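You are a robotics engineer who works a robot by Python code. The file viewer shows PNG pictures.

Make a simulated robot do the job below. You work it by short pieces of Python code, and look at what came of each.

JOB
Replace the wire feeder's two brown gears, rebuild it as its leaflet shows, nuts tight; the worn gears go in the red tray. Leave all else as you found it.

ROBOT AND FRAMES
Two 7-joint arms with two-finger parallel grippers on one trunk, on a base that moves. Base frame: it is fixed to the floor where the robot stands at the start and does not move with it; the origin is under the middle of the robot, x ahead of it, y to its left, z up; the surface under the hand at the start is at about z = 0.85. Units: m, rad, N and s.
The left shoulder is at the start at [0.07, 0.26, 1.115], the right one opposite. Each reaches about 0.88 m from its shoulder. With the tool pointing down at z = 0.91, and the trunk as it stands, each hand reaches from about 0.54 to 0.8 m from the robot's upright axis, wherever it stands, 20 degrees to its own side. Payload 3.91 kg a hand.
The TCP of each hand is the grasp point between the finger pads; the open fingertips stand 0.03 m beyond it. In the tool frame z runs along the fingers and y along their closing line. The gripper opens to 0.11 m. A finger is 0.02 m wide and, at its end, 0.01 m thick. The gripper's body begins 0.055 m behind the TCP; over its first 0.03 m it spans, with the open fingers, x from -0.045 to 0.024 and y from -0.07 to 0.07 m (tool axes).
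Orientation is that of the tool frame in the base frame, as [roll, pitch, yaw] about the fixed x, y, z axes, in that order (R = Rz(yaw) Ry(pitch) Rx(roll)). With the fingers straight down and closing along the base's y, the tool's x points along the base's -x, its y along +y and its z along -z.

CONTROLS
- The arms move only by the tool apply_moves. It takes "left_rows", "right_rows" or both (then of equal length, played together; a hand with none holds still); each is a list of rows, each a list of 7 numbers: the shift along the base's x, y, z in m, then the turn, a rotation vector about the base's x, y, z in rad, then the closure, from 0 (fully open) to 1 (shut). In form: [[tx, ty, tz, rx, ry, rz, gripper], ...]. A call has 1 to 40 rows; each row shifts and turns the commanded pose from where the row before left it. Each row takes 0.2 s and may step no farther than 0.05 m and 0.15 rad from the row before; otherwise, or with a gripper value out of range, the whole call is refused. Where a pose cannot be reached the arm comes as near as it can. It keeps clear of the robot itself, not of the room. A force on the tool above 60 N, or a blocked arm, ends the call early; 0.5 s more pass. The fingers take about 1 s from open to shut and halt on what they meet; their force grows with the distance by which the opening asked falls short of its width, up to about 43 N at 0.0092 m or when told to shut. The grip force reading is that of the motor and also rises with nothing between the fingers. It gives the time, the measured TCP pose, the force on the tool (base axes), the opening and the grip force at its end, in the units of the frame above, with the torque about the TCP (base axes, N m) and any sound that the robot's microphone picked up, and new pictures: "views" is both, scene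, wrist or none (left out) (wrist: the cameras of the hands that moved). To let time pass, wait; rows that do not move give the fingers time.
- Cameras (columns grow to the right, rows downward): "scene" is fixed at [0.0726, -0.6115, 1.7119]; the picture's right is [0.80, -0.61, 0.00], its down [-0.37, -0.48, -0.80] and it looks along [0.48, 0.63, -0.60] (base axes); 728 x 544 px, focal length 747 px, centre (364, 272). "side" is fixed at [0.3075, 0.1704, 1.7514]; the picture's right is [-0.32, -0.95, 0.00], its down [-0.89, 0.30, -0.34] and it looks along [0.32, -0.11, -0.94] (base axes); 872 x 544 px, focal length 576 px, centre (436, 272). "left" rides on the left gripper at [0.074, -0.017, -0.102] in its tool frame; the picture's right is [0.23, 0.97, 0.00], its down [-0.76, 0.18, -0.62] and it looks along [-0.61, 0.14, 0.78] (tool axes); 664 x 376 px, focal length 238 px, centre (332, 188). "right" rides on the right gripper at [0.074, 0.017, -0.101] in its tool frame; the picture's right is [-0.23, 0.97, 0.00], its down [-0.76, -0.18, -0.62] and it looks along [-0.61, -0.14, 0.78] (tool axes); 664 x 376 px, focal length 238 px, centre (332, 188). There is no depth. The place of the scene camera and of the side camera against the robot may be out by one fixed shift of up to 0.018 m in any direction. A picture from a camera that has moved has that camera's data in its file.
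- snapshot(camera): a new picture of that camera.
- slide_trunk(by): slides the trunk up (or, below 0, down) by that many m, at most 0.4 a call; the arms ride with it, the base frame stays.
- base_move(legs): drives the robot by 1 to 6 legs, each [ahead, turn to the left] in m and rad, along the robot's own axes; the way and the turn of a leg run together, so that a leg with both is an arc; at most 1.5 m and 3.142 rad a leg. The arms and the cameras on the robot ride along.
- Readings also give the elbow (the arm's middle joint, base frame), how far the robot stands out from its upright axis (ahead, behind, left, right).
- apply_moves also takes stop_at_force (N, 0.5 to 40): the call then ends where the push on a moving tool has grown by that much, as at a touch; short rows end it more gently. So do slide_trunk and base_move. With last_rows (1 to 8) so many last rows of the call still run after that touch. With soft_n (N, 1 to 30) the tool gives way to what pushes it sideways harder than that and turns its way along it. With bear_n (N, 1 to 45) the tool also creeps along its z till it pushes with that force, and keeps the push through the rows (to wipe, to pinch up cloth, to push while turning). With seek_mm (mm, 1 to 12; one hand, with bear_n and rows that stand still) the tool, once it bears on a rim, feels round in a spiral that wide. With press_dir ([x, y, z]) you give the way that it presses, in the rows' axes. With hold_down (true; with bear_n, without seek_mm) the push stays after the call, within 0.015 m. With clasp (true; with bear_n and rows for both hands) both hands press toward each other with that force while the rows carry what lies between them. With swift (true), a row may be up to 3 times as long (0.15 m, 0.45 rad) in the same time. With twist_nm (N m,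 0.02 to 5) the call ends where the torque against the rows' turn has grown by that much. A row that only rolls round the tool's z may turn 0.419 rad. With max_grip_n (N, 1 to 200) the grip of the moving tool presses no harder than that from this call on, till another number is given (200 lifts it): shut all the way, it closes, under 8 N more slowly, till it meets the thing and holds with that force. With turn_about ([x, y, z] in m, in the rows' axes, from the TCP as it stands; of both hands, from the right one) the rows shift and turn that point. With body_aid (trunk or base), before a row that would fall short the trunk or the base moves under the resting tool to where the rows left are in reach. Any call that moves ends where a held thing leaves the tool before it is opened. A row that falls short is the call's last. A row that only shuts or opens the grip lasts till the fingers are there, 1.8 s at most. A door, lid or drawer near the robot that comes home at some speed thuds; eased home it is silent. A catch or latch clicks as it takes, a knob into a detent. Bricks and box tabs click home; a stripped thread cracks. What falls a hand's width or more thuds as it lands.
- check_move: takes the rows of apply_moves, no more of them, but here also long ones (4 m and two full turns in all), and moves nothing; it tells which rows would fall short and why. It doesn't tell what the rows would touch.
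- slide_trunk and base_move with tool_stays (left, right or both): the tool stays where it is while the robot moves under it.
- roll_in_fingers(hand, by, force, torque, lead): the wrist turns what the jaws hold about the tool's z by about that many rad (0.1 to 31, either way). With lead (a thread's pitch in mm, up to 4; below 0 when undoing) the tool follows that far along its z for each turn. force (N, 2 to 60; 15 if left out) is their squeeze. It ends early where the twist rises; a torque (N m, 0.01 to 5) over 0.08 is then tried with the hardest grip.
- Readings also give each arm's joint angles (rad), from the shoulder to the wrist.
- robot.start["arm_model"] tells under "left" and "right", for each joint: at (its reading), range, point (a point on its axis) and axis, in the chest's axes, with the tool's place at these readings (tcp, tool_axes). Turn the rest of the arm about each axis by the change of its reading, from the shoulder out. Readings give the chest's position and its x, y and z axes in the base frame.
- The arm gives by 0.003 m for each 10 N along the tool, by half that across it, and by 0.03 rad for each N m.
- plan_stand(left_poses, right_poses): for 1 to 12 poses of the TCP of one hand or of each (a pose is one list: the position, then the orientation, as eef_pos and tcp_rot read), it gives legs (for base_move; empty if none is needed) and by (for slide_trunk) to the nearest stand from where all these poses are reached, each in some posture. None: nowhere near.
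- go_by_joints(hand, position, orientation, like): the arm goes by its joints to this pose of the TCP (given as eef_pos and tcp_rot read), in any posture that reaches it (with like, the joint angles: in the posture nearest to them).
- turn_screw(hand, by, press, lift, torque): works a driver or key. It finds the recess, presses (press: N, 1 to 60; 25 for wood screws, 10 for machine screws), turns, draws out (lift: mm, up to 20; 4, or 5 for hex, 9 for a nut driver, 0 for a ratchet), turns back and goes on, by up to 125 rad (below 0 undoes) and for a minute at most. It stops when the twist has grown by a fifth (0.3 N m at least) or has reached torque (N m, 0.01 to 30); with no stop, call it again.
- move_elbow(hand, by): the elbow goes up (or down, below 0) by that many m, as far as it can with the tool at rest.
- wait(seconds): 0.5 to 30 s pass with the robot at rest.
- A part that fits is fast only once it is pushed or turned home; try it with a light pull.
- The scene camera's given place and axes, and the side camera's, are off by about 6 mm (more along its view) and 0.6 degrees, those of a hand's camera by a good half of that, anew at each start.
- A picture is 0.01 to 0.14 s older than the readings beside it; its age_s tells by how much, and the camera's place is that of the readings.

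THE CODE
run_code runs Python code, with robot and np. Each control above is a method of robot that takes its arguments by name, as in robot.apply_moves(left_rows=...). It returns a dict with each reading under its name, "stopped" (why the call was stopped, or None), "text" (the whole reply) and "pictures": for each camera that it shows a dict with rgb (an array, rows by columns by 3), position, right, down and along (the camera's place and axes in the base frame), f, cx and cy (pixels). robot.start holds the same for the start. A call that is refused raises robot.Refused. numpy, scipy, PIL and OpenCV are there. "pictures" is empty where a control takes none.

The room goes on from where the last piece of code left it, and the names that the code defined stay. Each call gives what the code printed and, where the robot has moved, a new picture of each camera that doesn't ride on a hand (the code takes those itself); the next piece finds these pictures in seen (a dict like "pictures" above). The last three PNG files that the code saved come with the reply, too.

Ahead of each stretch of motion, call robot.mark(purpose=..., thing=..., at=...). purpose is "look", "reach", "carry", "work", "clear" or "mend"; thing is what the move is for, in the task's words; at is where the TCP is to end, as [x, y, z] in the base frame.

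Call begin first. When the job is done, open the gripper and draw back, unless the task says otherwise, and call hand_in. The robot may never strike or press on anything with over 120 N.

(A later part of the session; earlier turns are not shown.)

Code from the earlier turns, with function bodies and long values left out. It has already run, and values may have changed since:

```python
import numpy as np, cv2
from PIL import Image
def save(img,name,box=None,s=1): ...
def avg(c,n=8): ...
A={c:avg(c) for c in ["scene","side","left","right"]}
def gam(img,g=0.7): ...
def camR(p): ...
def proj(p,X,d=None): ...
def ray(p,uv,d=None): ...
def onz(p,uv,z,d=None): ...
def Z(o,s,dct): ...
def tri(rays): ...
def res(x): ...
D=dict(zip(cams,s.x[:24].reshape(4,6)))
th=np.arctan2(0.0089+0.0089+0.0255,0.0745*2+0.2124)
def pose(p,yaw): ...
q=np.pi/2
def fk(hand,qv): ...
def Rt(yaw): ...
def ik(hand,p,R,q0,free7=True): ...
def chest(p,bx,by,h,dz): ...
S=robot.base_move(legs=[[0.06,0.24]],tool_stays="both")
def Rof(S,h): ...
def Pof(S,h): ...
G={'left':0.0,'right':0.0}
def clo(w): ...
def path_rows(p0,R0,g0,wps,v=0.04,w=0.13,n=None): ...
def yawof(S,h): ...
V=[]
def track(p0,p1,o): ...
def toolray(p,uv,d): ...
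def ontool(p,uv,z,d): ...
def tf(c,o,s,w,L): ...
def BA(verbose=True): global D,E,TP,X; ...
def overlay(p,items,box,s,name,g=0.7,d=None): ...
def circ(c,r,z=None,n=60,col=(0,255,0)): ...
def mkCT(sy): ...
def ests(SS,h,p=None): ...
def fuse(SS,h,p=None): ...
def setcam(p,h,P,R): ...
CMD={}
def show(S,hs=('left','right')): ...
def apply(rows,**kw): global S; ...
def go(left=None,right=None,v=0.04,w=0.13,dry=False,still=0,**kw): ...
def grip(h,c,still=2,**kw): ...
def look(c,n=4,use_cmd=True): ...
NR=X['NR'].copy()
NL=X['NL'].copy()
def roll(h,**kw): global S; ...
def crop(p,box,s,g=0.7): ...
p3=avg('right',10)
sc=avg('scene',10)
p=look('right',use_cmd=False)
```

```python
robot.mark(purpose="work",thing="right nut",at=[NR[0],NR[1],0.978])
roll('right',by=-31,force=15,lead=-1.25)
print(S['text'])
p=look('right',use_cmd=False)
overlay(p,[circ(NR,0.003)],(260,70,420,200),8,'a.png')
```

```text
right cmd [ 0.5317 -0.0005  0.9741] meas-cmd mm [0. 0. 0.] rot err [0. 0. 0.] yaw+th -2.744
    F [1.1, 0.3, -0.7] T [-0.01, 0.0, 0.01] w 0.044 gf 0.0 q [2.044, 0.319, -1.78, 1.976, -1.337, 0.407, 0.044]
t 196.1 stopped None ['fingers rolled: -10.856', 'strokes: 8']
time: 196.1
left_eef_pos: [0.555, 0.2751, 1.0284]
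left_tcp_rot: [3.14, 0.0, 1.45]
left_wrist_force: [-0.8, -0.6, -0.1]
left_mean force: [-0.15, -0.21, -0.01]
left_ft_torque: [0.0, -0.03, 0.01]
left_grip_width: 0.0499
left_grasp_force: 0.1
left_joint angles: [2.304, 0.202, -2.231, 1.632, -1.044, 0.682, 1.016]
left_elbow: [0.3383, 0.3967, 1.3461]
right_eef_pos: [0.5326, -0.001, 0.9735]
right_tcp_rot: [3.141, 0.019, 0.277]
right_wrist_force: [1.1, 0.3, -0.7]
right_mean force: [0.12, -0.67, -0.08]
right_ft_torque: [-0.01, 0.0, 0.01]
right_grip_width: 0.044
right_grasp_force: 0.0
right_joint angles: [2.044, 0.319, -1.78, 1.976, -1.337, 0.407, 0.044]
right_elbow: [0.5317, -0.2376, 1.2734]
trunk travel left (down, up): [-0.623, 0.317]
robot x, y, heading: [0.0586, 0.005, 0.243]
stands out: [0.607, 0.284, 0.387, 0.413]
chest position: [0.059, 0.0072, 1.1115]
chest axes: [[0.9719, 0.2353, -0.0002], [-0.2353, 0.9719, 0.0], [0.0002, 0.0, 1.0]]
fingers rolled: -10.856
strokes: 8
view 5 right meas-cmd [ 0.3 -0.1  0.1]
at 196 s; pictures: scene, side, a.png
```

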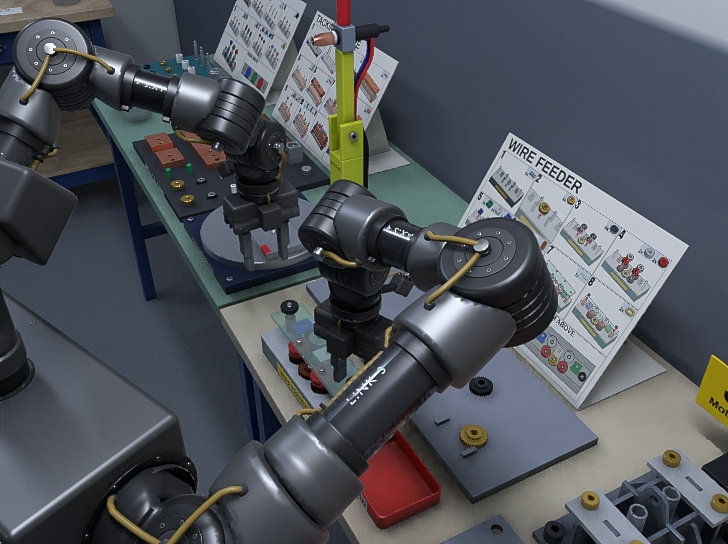

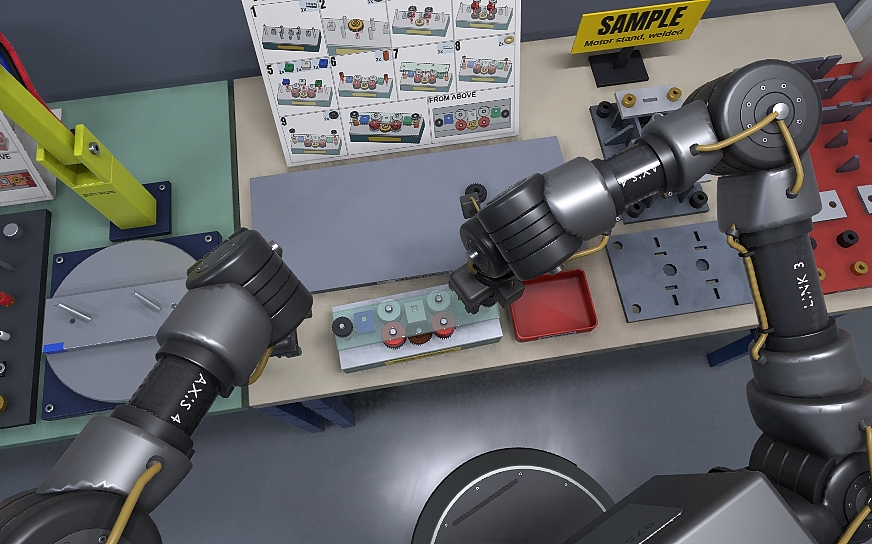

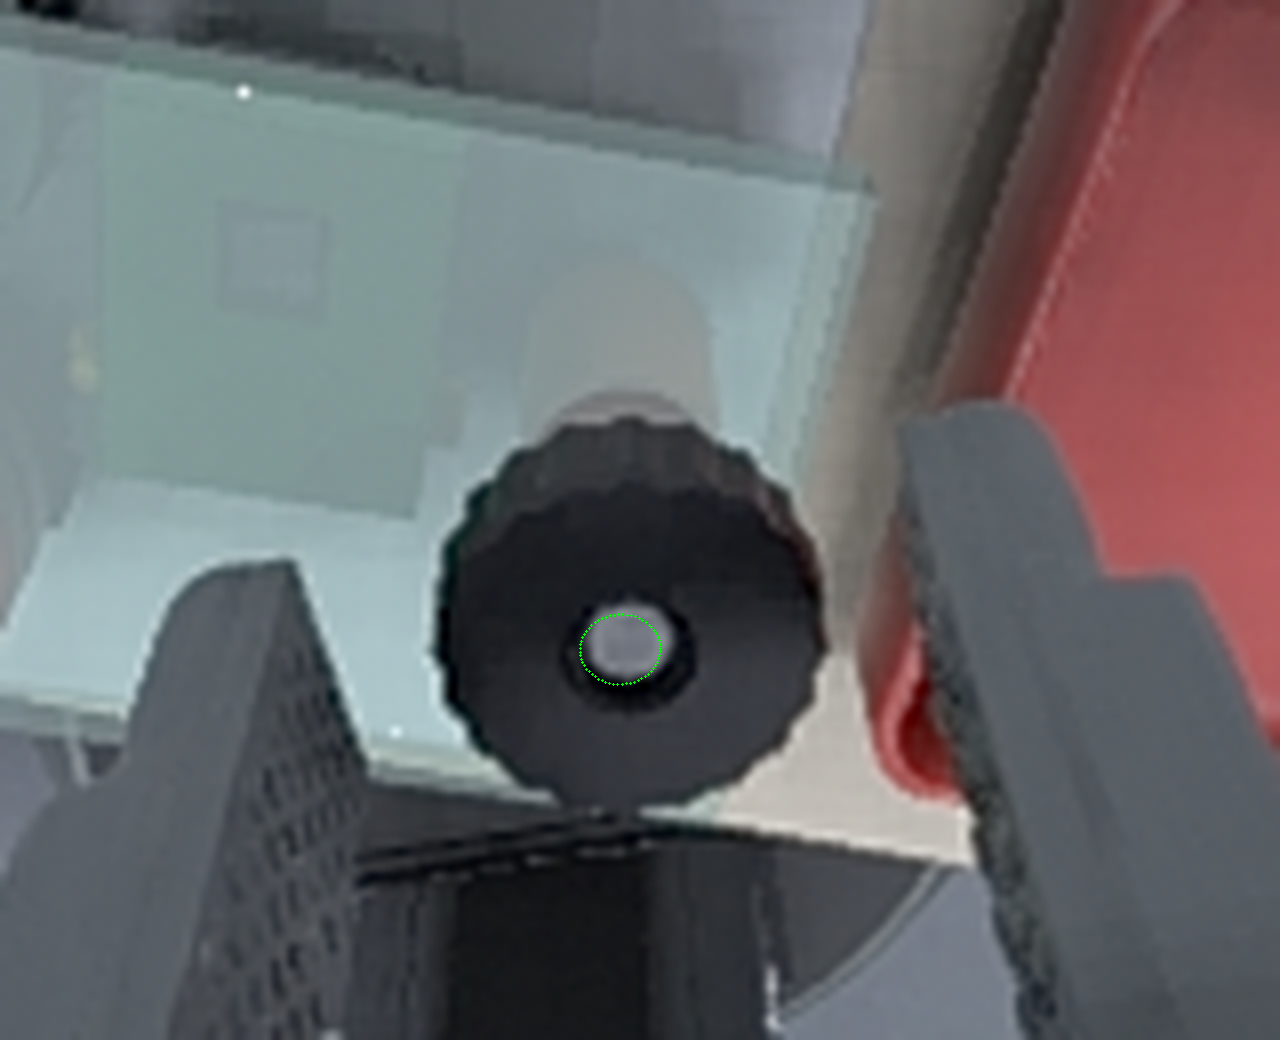

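```python
robot.mark(purpose="work",thing="right nut",at=[NR[0],NR[1],0.977])
go(right=[((0.5312,-0.0009,0.9725),Rt(-th-2.744),None)])
grip('right',1.0,max_grip_n=20)
p=look('right')
go(right=[((0.5312,-0.0009,0.9755),Rt(-th-2.3),None)],still=2,stop_at_force=8)
p2=look('right')
Image.fromarray(np.hstack([crop(p,(290,100,390,190),7),crop(p2,(290,100,390,190),7)])).save('a.png')
```

```text
right cmd [ 0.5312 -0.0009  0.9725] meas-cmd mm [-1.   0.4  0.7] rot err [ 0.0036  0.001  -0.0014] yaw+th -2.744
    F [0.1, 0.3, -0.6] T [-0.01, -0.01, 0.01] w 0.044 gf 0.1 q [2.063, 0.319, -1.81, 1.997, -1.299, 0.391, 0.065]
t 196.8 stopped None []
right cmd [ 0.5312 -0.0009  0.9725] meas-cmd mm [0.2 0.3 0.7] rot err [-0.0019  0.0001  0.0017] yaw+th -2.744
    F [0.3, -4.1, 0.7] T [-0.03, 0.02, -0.01] w 0.029 gf 20.5 q [2.063, 0.316, -1.812, 1.991, -1.304, 0.393, 0.058]
t 198.5 stopped None []
view 6 right meas-cmd [ 0.4 -0.2  0.9]
right cmd [ 0.5312 -0.0009  0.9755] meas-cmd mm [-0.2  1.   0.6] rot err [-0.0022  0.0004  0.0038] yaw+th -2.300
    F [0.3, 0.3, -0.7] T [0.01, 0.02, -0.03] w 0.029 gf 19.2 q [2.119, 0.304, -1.888, 1.998, -1.222, 0.417, -0.375]
t 200.1 stopped None []
view 7 right meas-cmd [0.4 0.9 0.5]
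at 200 s; pictures: scene, side, a.png
```

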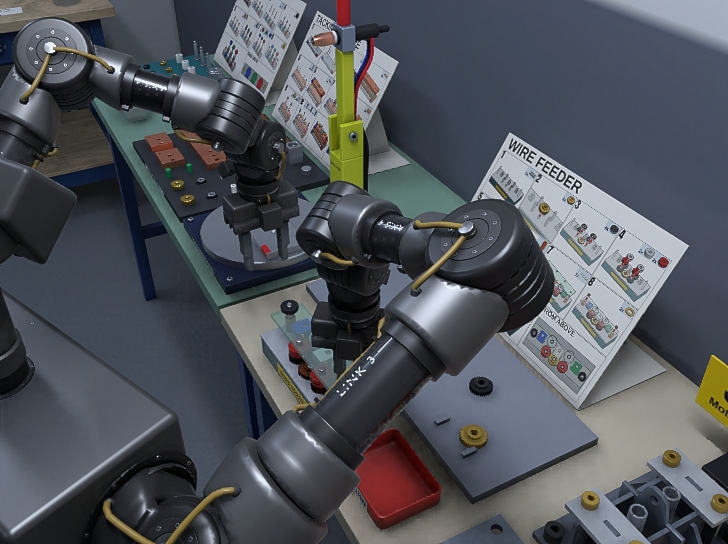

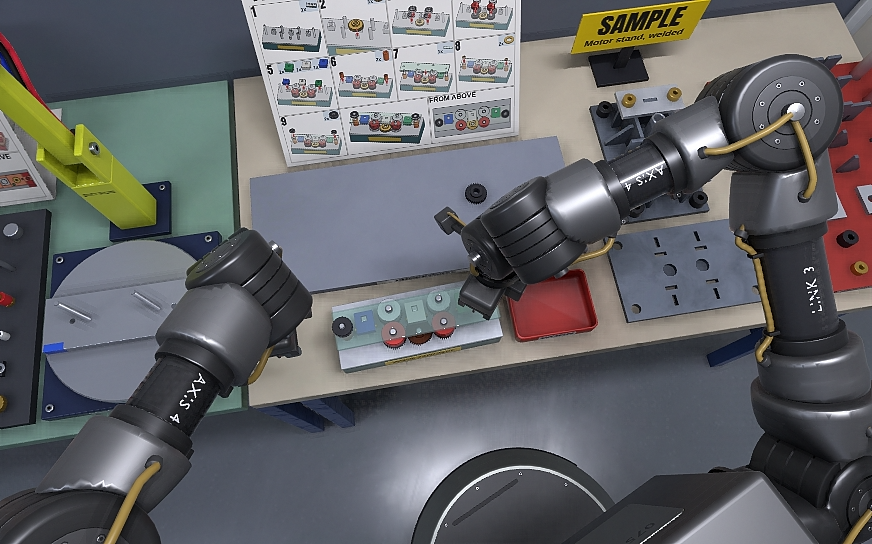

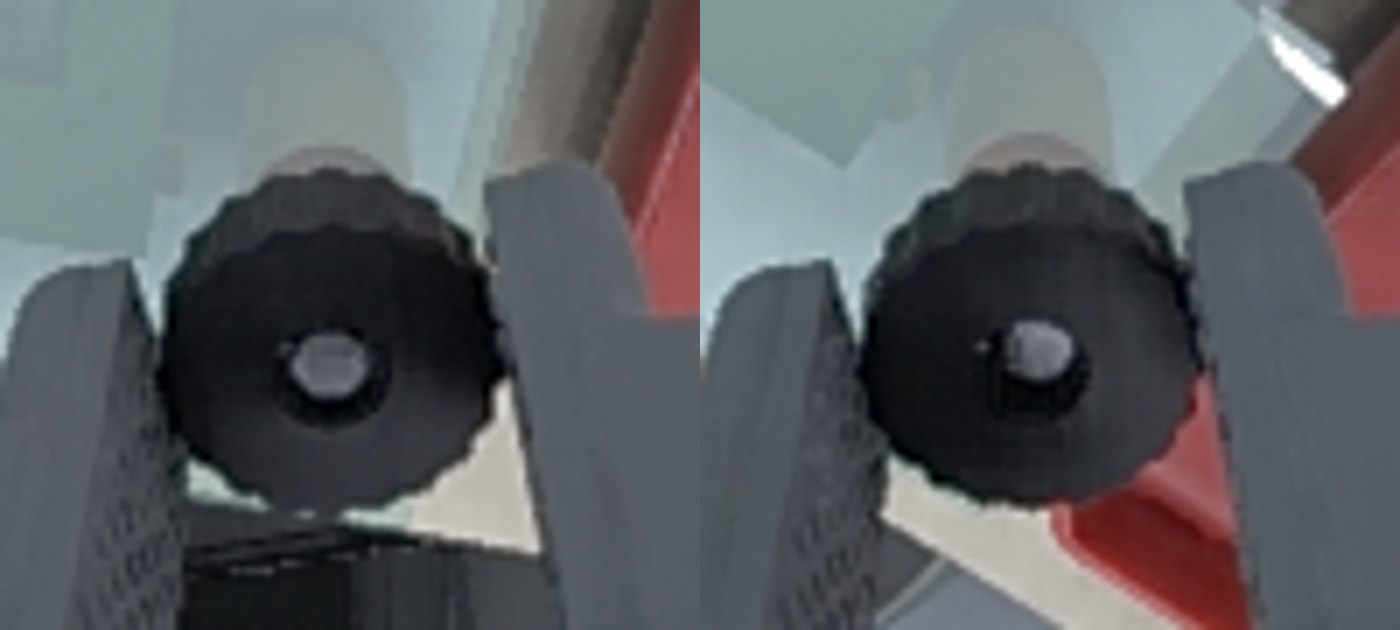

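```python
RQ=Rt(-th-q)
nutR=np.array([0.657,-0.022])
robot.mark(purpose="carry",thing="right nut",at=[nutR[0],nutR[1],0.897])
go(right=[((0.5312,-0.0012,1.0),Rt(-th-2.2),None),((0.56,-0.006,1.008),Rt(-th-2.0),None),((0.63,-0.018,0.98),Rt(-th-1.7),None),((*nutR,0.94),RQ,None),((*nutR,0.908),RQ,None)],
   left=[((NL[0],NL[1]+0.002,1.0),RQ,clo(0.044)),((NL[0],NL[1],0.967),RQ,clo(0.04))],v=0.03)
go(right=[((*nutR,0.888),RQ,None)],v=0.004,stop_at_force=3)
pr=look('right');pl=look('left')
save(gam(pr['rgb']),'r.png',s=2)
overlay(pl,[circ(NL,0.0147,0.9478),circ(NL,0.003)],(250,80,410,210),8,'a.png')
```

```text
left cmd [0.5562 0.2133 0.967 ] meas-cmd mm [-0.9  0.3  0.3] rot err [ 0.002   0.0003 -0.0004] yaw+th -1.571
    F [-0.4, 0.5, -0.6] T [0.04, 0.0, -0.03] w 0.0406 gf 0.0 q [2.171, 0.108, -2.15, 1.665, -1.016, 0.548, 1.178]
right cmd [ 0.657 -0.022  0.908] meas-cmd mm [-2.3  0.1  1. ] rot err [-0.0009  0.0066  0.003 ] yaw+th -1.571
    F [-1.0, -0.8, -0.2] T [0.01, 0.0, 0.0] w 0.029 gf 18.1 q [2.004, 0.271, -2.161, 1.566, -1.107, 0.426, -1.518]
t 202.5 stopped None []
right cmd [ 0.6577 -0.0208  0.9022] meas-cmd mm [0. 0. 0.] rot err [0. 0. 0.] yaw+th -1.569
    F [1.1, 0.2, 0.1] T [0.02, -0.05, -0.03] w 0.029 gf 18.7 q [1.99, 0.267, -2.164, 1.553, -1.101, 0.417, -1.524]
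t 203.9 stopped stopped in row 5 (right hand): the force on the tool changed by as much as was asked; the commanded pose now lies on the row's line, as far along as the tool got ["stopped in row 5 (right hand): the force on the tool changed by as much as was asked; the commanded pose now lies on the row's line, as far along as the tool got"]
view 8 right meas-cmd [ 0.5  0.2 -0. ]
view 9 left meas-cmd [-0.5 -0.2 -0.1]
at 204 s; pictures: scene, side, r.png, a.png
```

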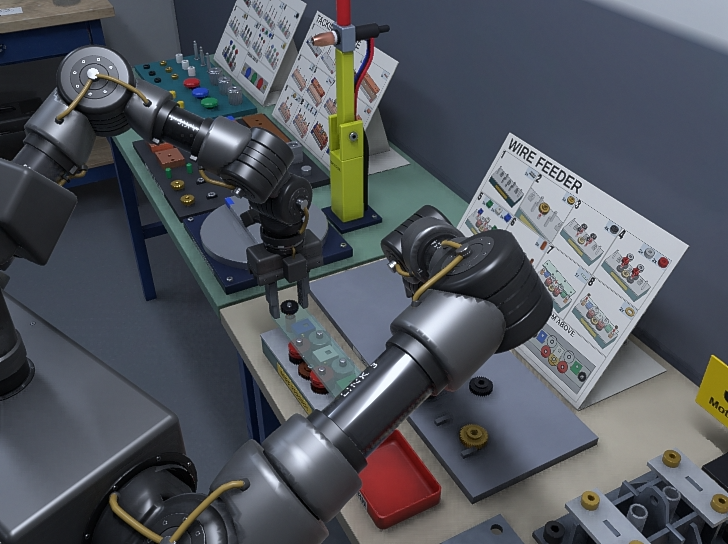

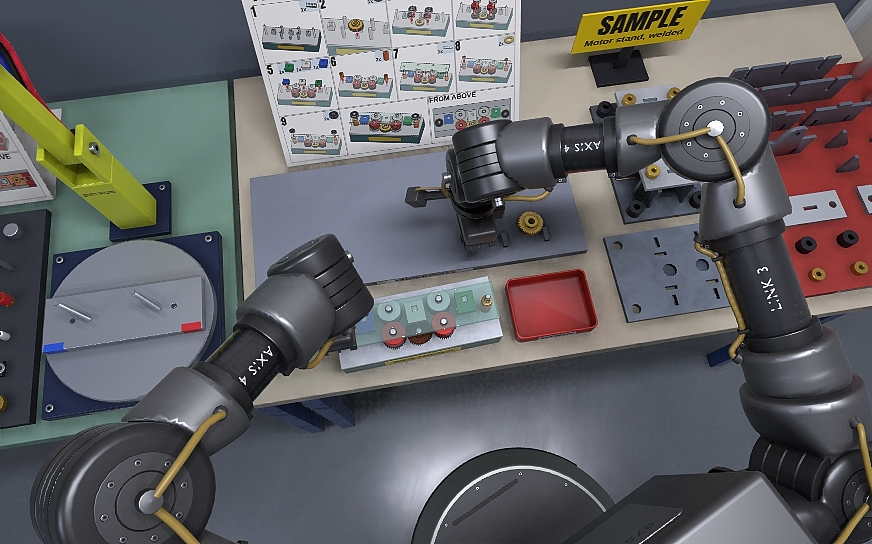

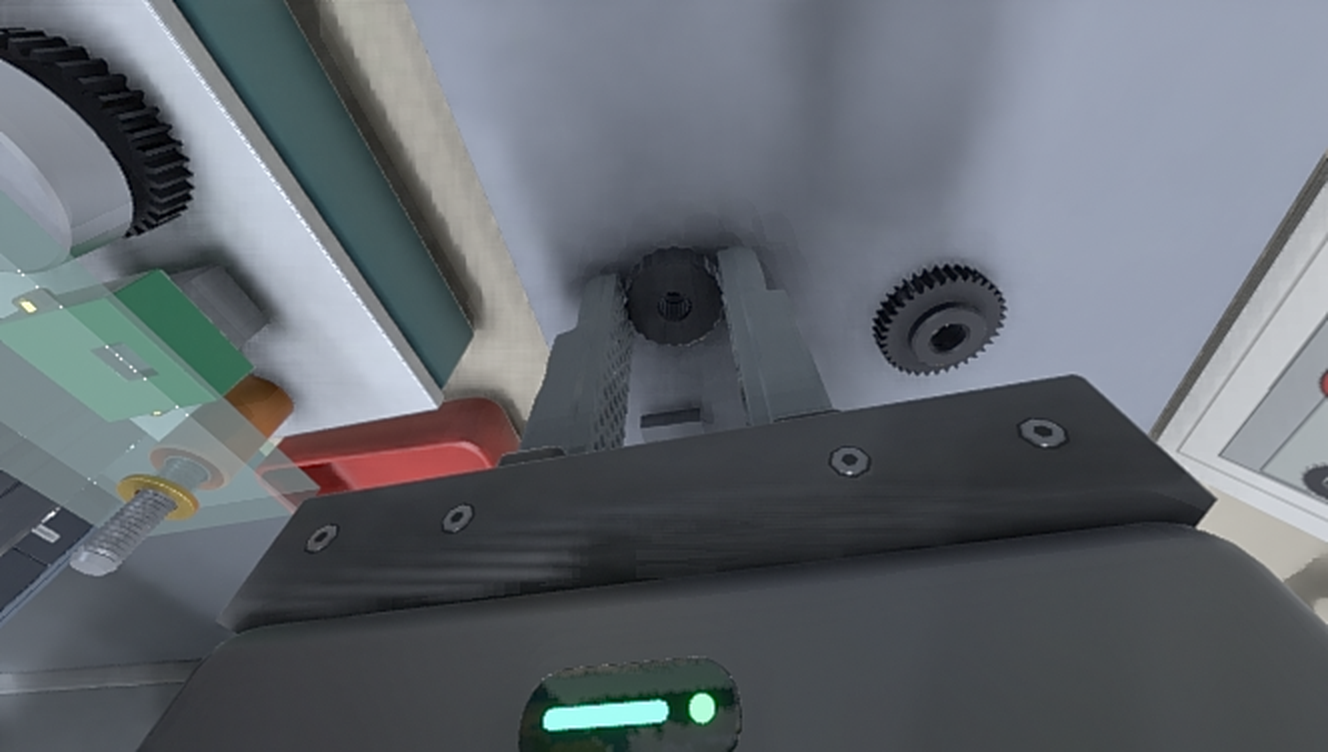

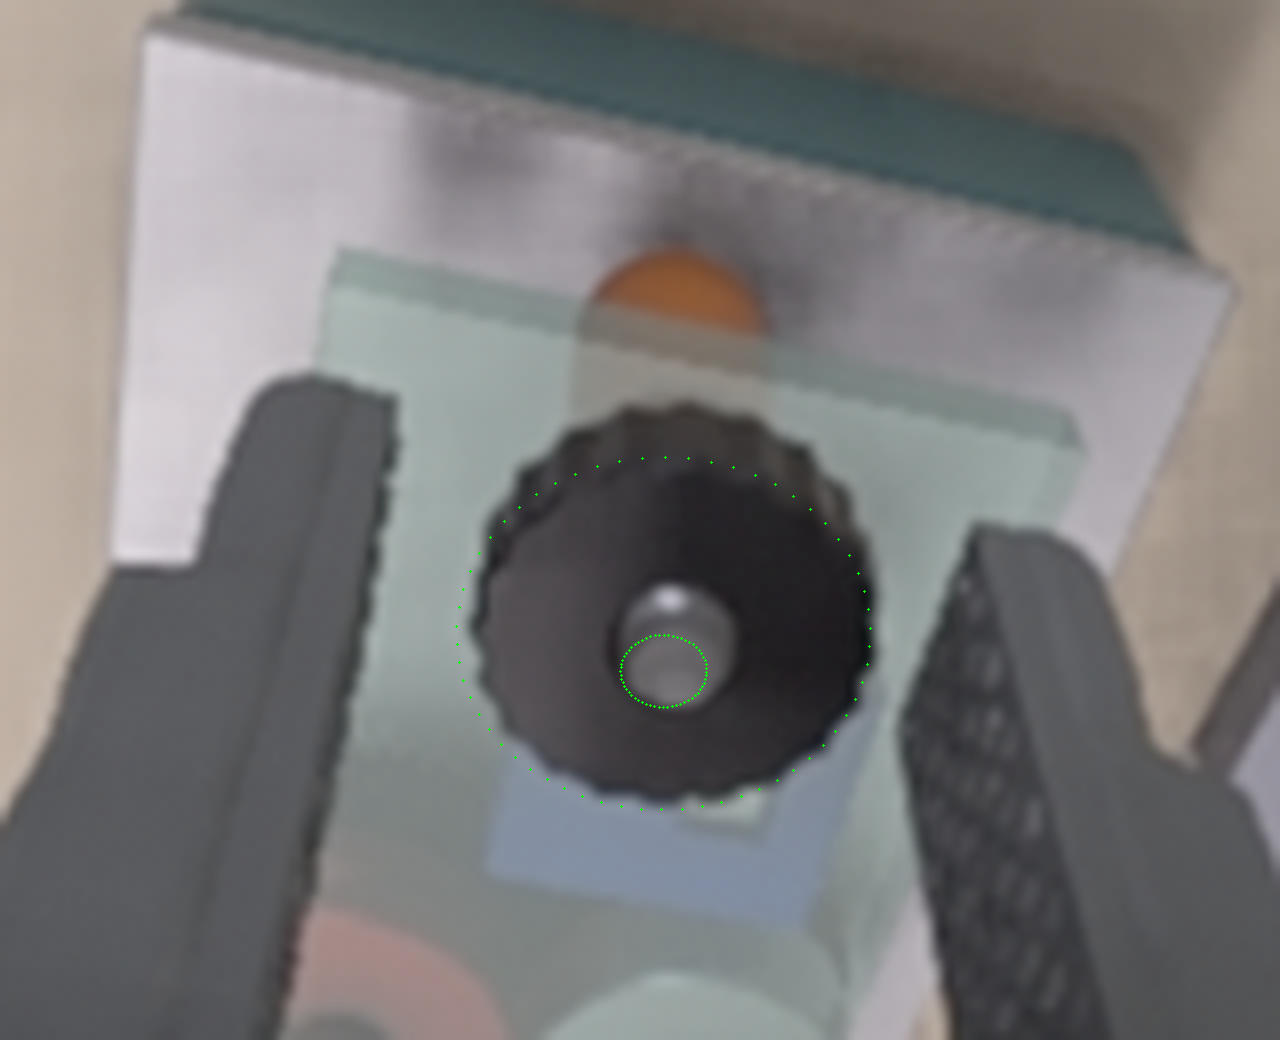

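```python
nutR_P=CMD['right'][0].copy();print(nutR_P)
overlay(pr,[circ(NR,0.003),circ(NR,0.0085,0.9335),circ(NR,0.0085,0.9318,col=(255,0,0))],(20,210,130,300),10,'a.png')
robot.mark(purpose="clear",thing="right nut",at=[nutR_P[0],nutR_P[1],0.94])
grip('right',clo(0.04),still=0)
robot.mark(purpose="reach",thing="right washer",at=[0.5312,-0.0015,0.962])
go(right=[((*nutR_P[:2],0.935),RQ,None),((0.635,-0.018,0.98),RQ,clo(0.036)),((0.575,-0.007,1.003),RQ,clo(0.03)),((0.5312,-0.0015,0.998),RQ,None),((0.5312,-0.0015,0.968),RQ,None)],v=0.03,still=1)
p=look('right')
overlay(p,[circ(NR,0.003),circ(NR,0.0085,0.9335),circ(NR,0.0085,0.9318,col=(255,0,0))],(280,90,400,190),10,'b.png')
```

```text
[ 0.6577 -0.0208  0.9022]
right cmd [ 0.6577 -0.0208  0.9022] meas-cmd mm [-0.4 -0.8  0. ] rot err [-0.0002  0.      0.0007] yaw+th -1.569
    F [0.7, -0.2, -0.5] T [-0.02, 0.01, 0.05] w 0.0399 gf 0.1 q [1.99, 0.269, -2.164, 1.559, -1.1, 0.414, -1.522]
t 204.7 stopped None []
right cmd [ 0.5312 -0.0015  0.968 ] meas-cmd mm [-1.6  0.5  0.2] rot err [-0.0009 -0.0031  0.0016] yaw+th -1.571
    F [-0.1, -0.7, 0.1] T [-0.04, -0.01, -0.03] w 0.03 gf 0.0 q [2.142, 0.295, -1.946, 2.018, -1.157, 0.405, -1.082]
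t 207.0 stopped None []
view 10 right meas-cmd [-1.2  0.5  0.5]
at 207 s; pictures: scene, side, a.png, b.png
```

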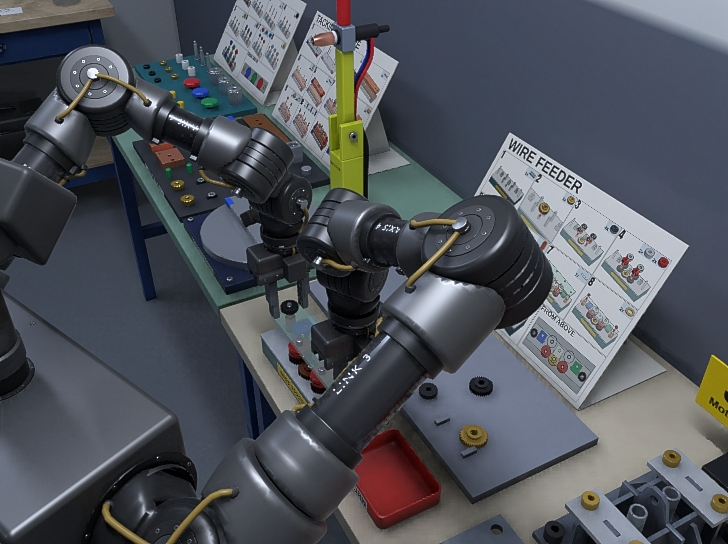

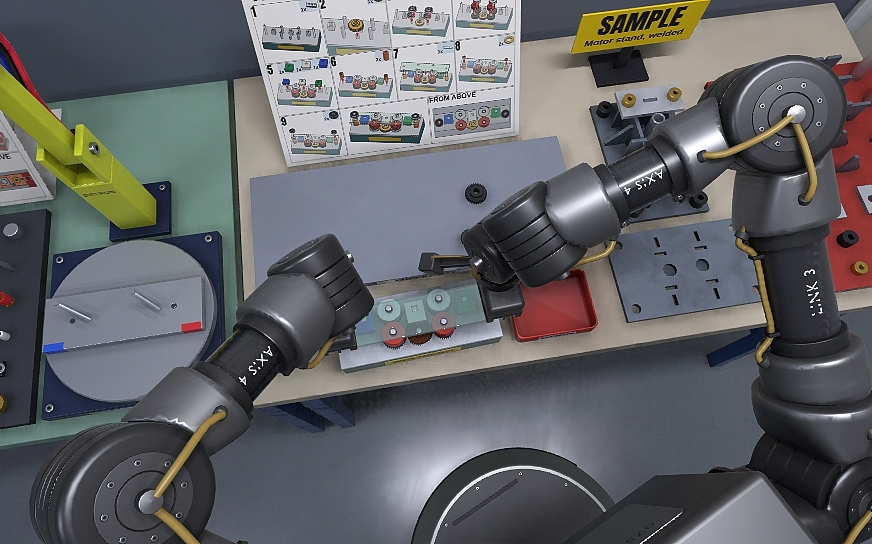

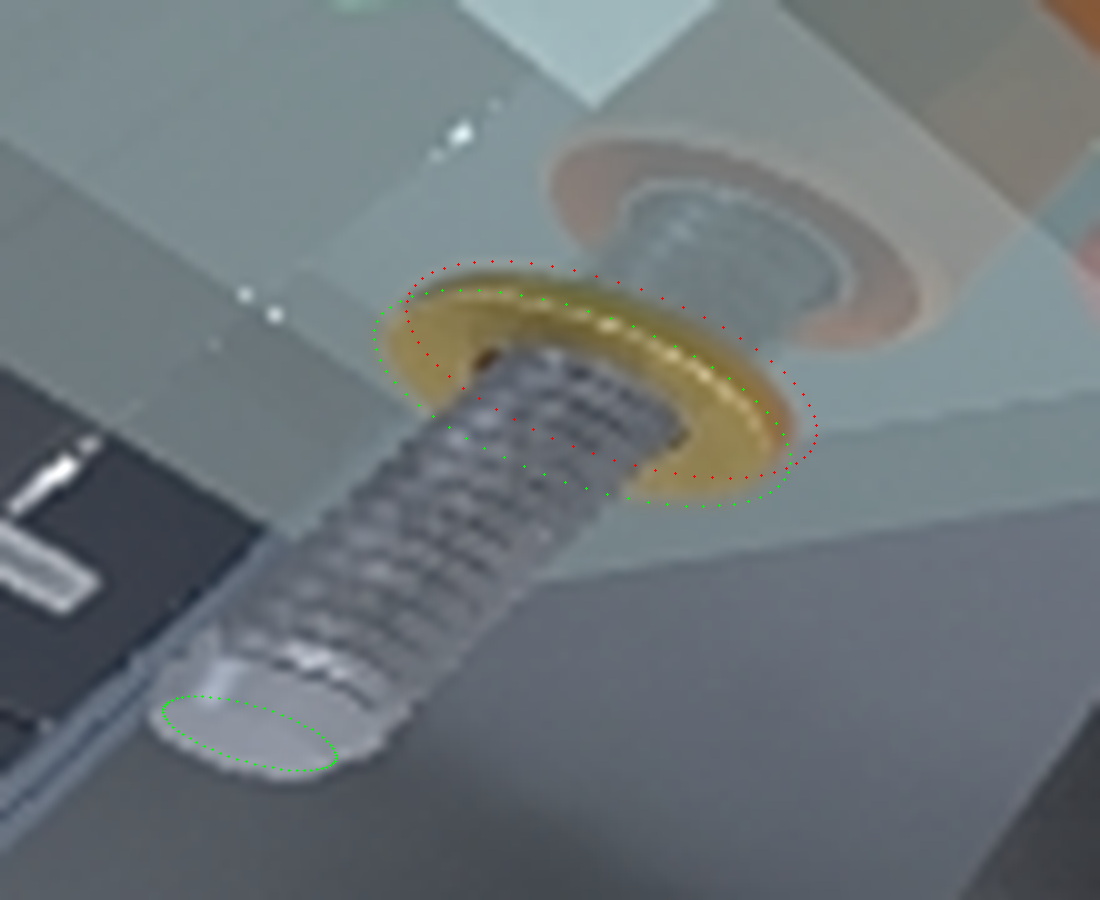

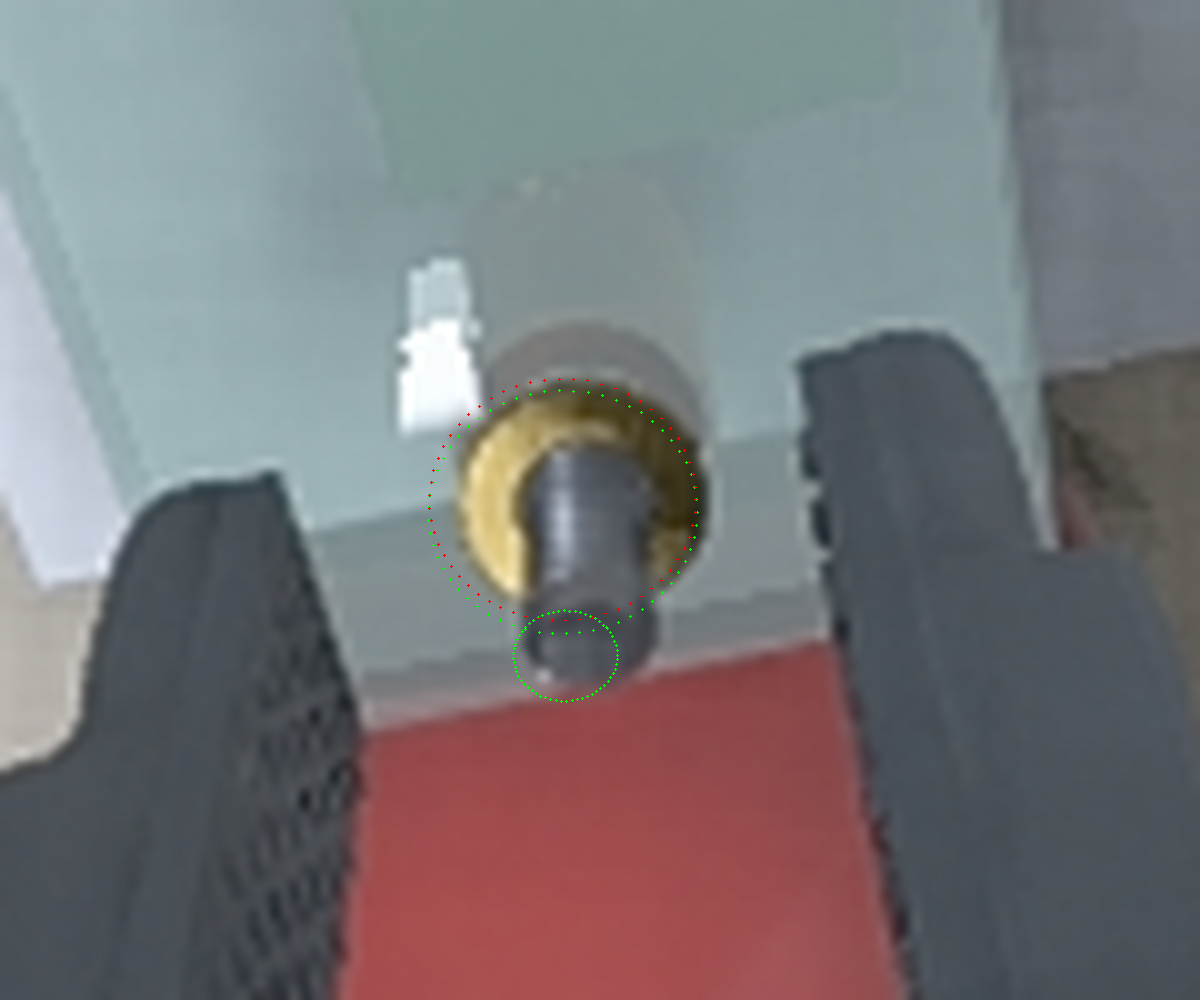

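```python
def at(p,box0,s,uv,z): return onz(p,(box0[0]+uv[0]/s,box0[1]+uv[1]/s),z,D[p['cam']])
t=at(p,(280,90),10,(590,648),0.9507);t2=at(p,(280,90),10,(584,506),0.9334);print(t,t2)
t=(t+t2)/2
go(right=[((t[0],t[1],0.965),RQ,clo(0.026)),((t[0],t[1],0.957),RQ,None)],v=0.0025,stop_at_force=3)
z_touch=CMD['right'][0][2]
grip('right',1.0,max_grip_n=15)
p=look('right')
save(gam(p['rgb']),'a.png',(280,90,400,190),10)
```

```text
[ 0.5326 -0.0011  0.9507] [ 0.5326 -0.001   0.9334]
right cmd [ 0.5314 -0.0007  0.9619] meas-cmd mm [0. 0. 0.] rot err [0. 0. 0.] yaw+th -1.569
    F [-0.4, 0.2, 0.2] T [0.01, 0.01, 0.02] w 0.0257 gf 0.0 q [2.128, 0.293, -1.951, 2.014, -1.155, 0.393, -1.086]
t 208.5 stopped stopped in row 5 (right hand): the force on the tool changed by as much as was asked; the commanded pose now lies on the row's line, as far along as the tool got ["stopped in row 5 (right hand): the force on the tool changed by as much as was asked; the commanded pose now lies on the row's line, as far along as the tool got"]
right cmd [ 0.5314 -0.0007  0.9619] meas-cmd mm [0.5 0.1 0.2] rot err [ 0.0005  0.0001 -0.0008] yaw+th -1.569
    F [-0.6, 0.7, -0.3] T [-0.04, 0.0, -0.03] w 0.0142 gf 12.7 q [2.128, 0.293, -1.951, 2.011, -1.155, 0.394, -1.087]
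t 210.2 stopped None []
view 11 right meas-cmd [ 1.1 -0.1 -0.1]
at 210 s; pictures: scene, side, a.png
```

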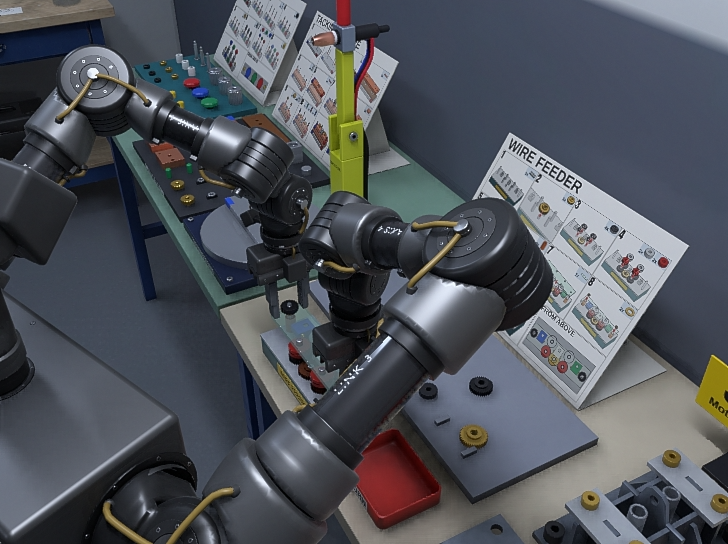

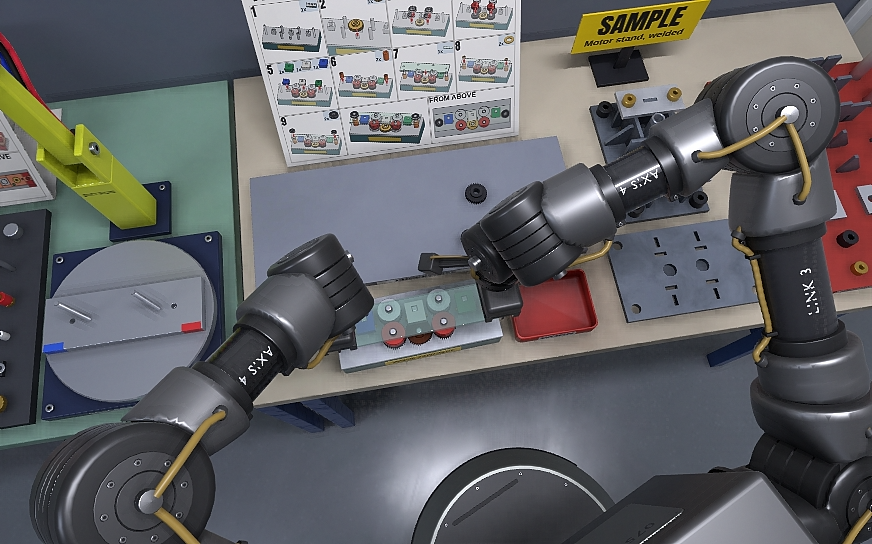

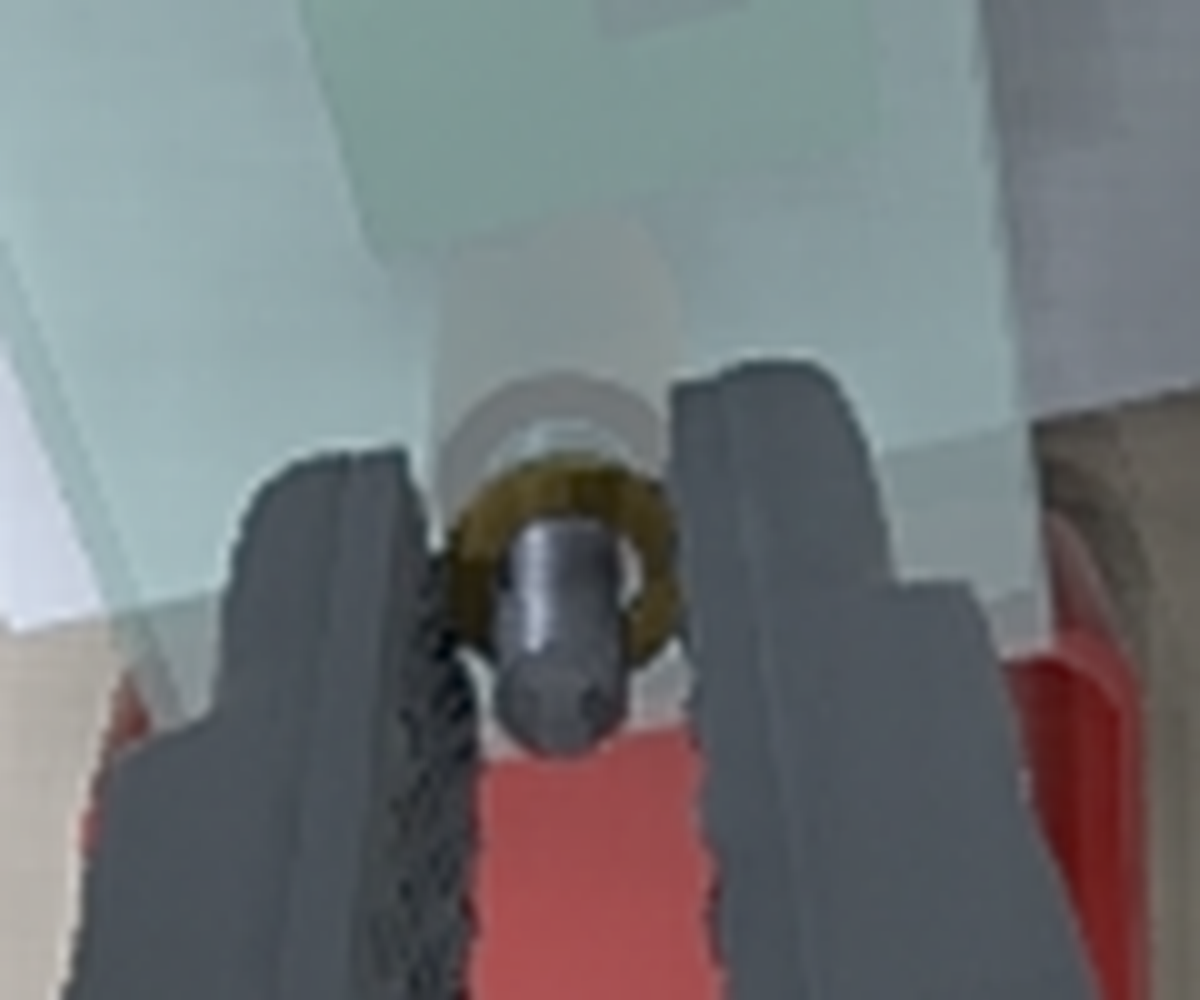

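```python
washR=np.array([0.663,0.018])
robot.mark(purpose="carry",thing="right washer",at=[washR[0],washR[1],0.897])
c=CMD['right'][0].copy()
go(right=[((c[0]-0.0003,c[1],0.966),RQ,None),((c[0]-0.0003,c[1],0.988),RQ,None)],v=0.008)
p=look('right');V_washR_up=p
save(gam(p['rgb']),'a.png',(280,90,400,190),10)
if S['right_grip_width']>0.012 and not S['stopped']:
    go(right=[((0.545,0.001,1.0),RQ,None),((0.62,0.012,0.98),RQ,None),((*washR,0.94),RQ,None),((*washR,0.902),RQ,None)],v=0.03)
    go(right=[((*washR,0.892),RQ,None)],v=0.0025,stop_at_force=3)
    p=look('right');save(gam(p['rgb']),'b.png',(280,90,400,190),10)
```

```text
right cmd [ 0.5311 -0.0007  0.988 ] meas-cmd mm [ 0.5 -1.1 -0.4] rot err [-0.0013 -0.      0.0007] yaw+th -1.571
    F [-0.6, -0.3, 0.6] T [0.02, 0.01, 0.01] w 0.0142 gf 12.8 q [2.173, 0.302, -1.929, 2.0, -1.178, 0.454, -1.101]
t 211.6 stopped None []
view 12 right meas-cmd [ 0.5 -1.1 -0.2]
right cmd [0.663 0.018 0.902] meas-cmd mm [ 1.2 -0.8 -0.1] rot err [-0.0011 -0.0015  0.0009] yaw+th -1.571
    F [0.4, -0.1, 0.2] T [0.0, 0.0, 0.01] w 0.0142 gf 12.4 q [1.957, 0.173, -2.138, 1.436, -1.126, 0.44, -1.532]
t 213.7 stopped None []
right cmd [0.6632 0.0161 0.8959] meas-cmd mm [0. 0. 0.] rot err [0. 0. 0.] yaw+th -1.570
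    F [0.3, -0.7, 0.1] T [0.04, 0.02, 0.03] w 0.0142 gf 12.1 q [1.946, 0.175, -2.138, 1.44, -1.122, 0.429, -1.529]
t 215.3 stopped stopped in row 6 (right hand): the force on the tool changed by as much as was asked; the commanded pose now lies on the row's line, as far along as the tool got ["stopped in row 6 (right hand): the force on the tool changed by as much as was asked; the commanded pose now lies on the row's line, as far along as the tool got"]
view 13 right meas-cmd [0.2 0.2 0.5]
at 215 s; pictures: scene, side, a.png, b.png
```

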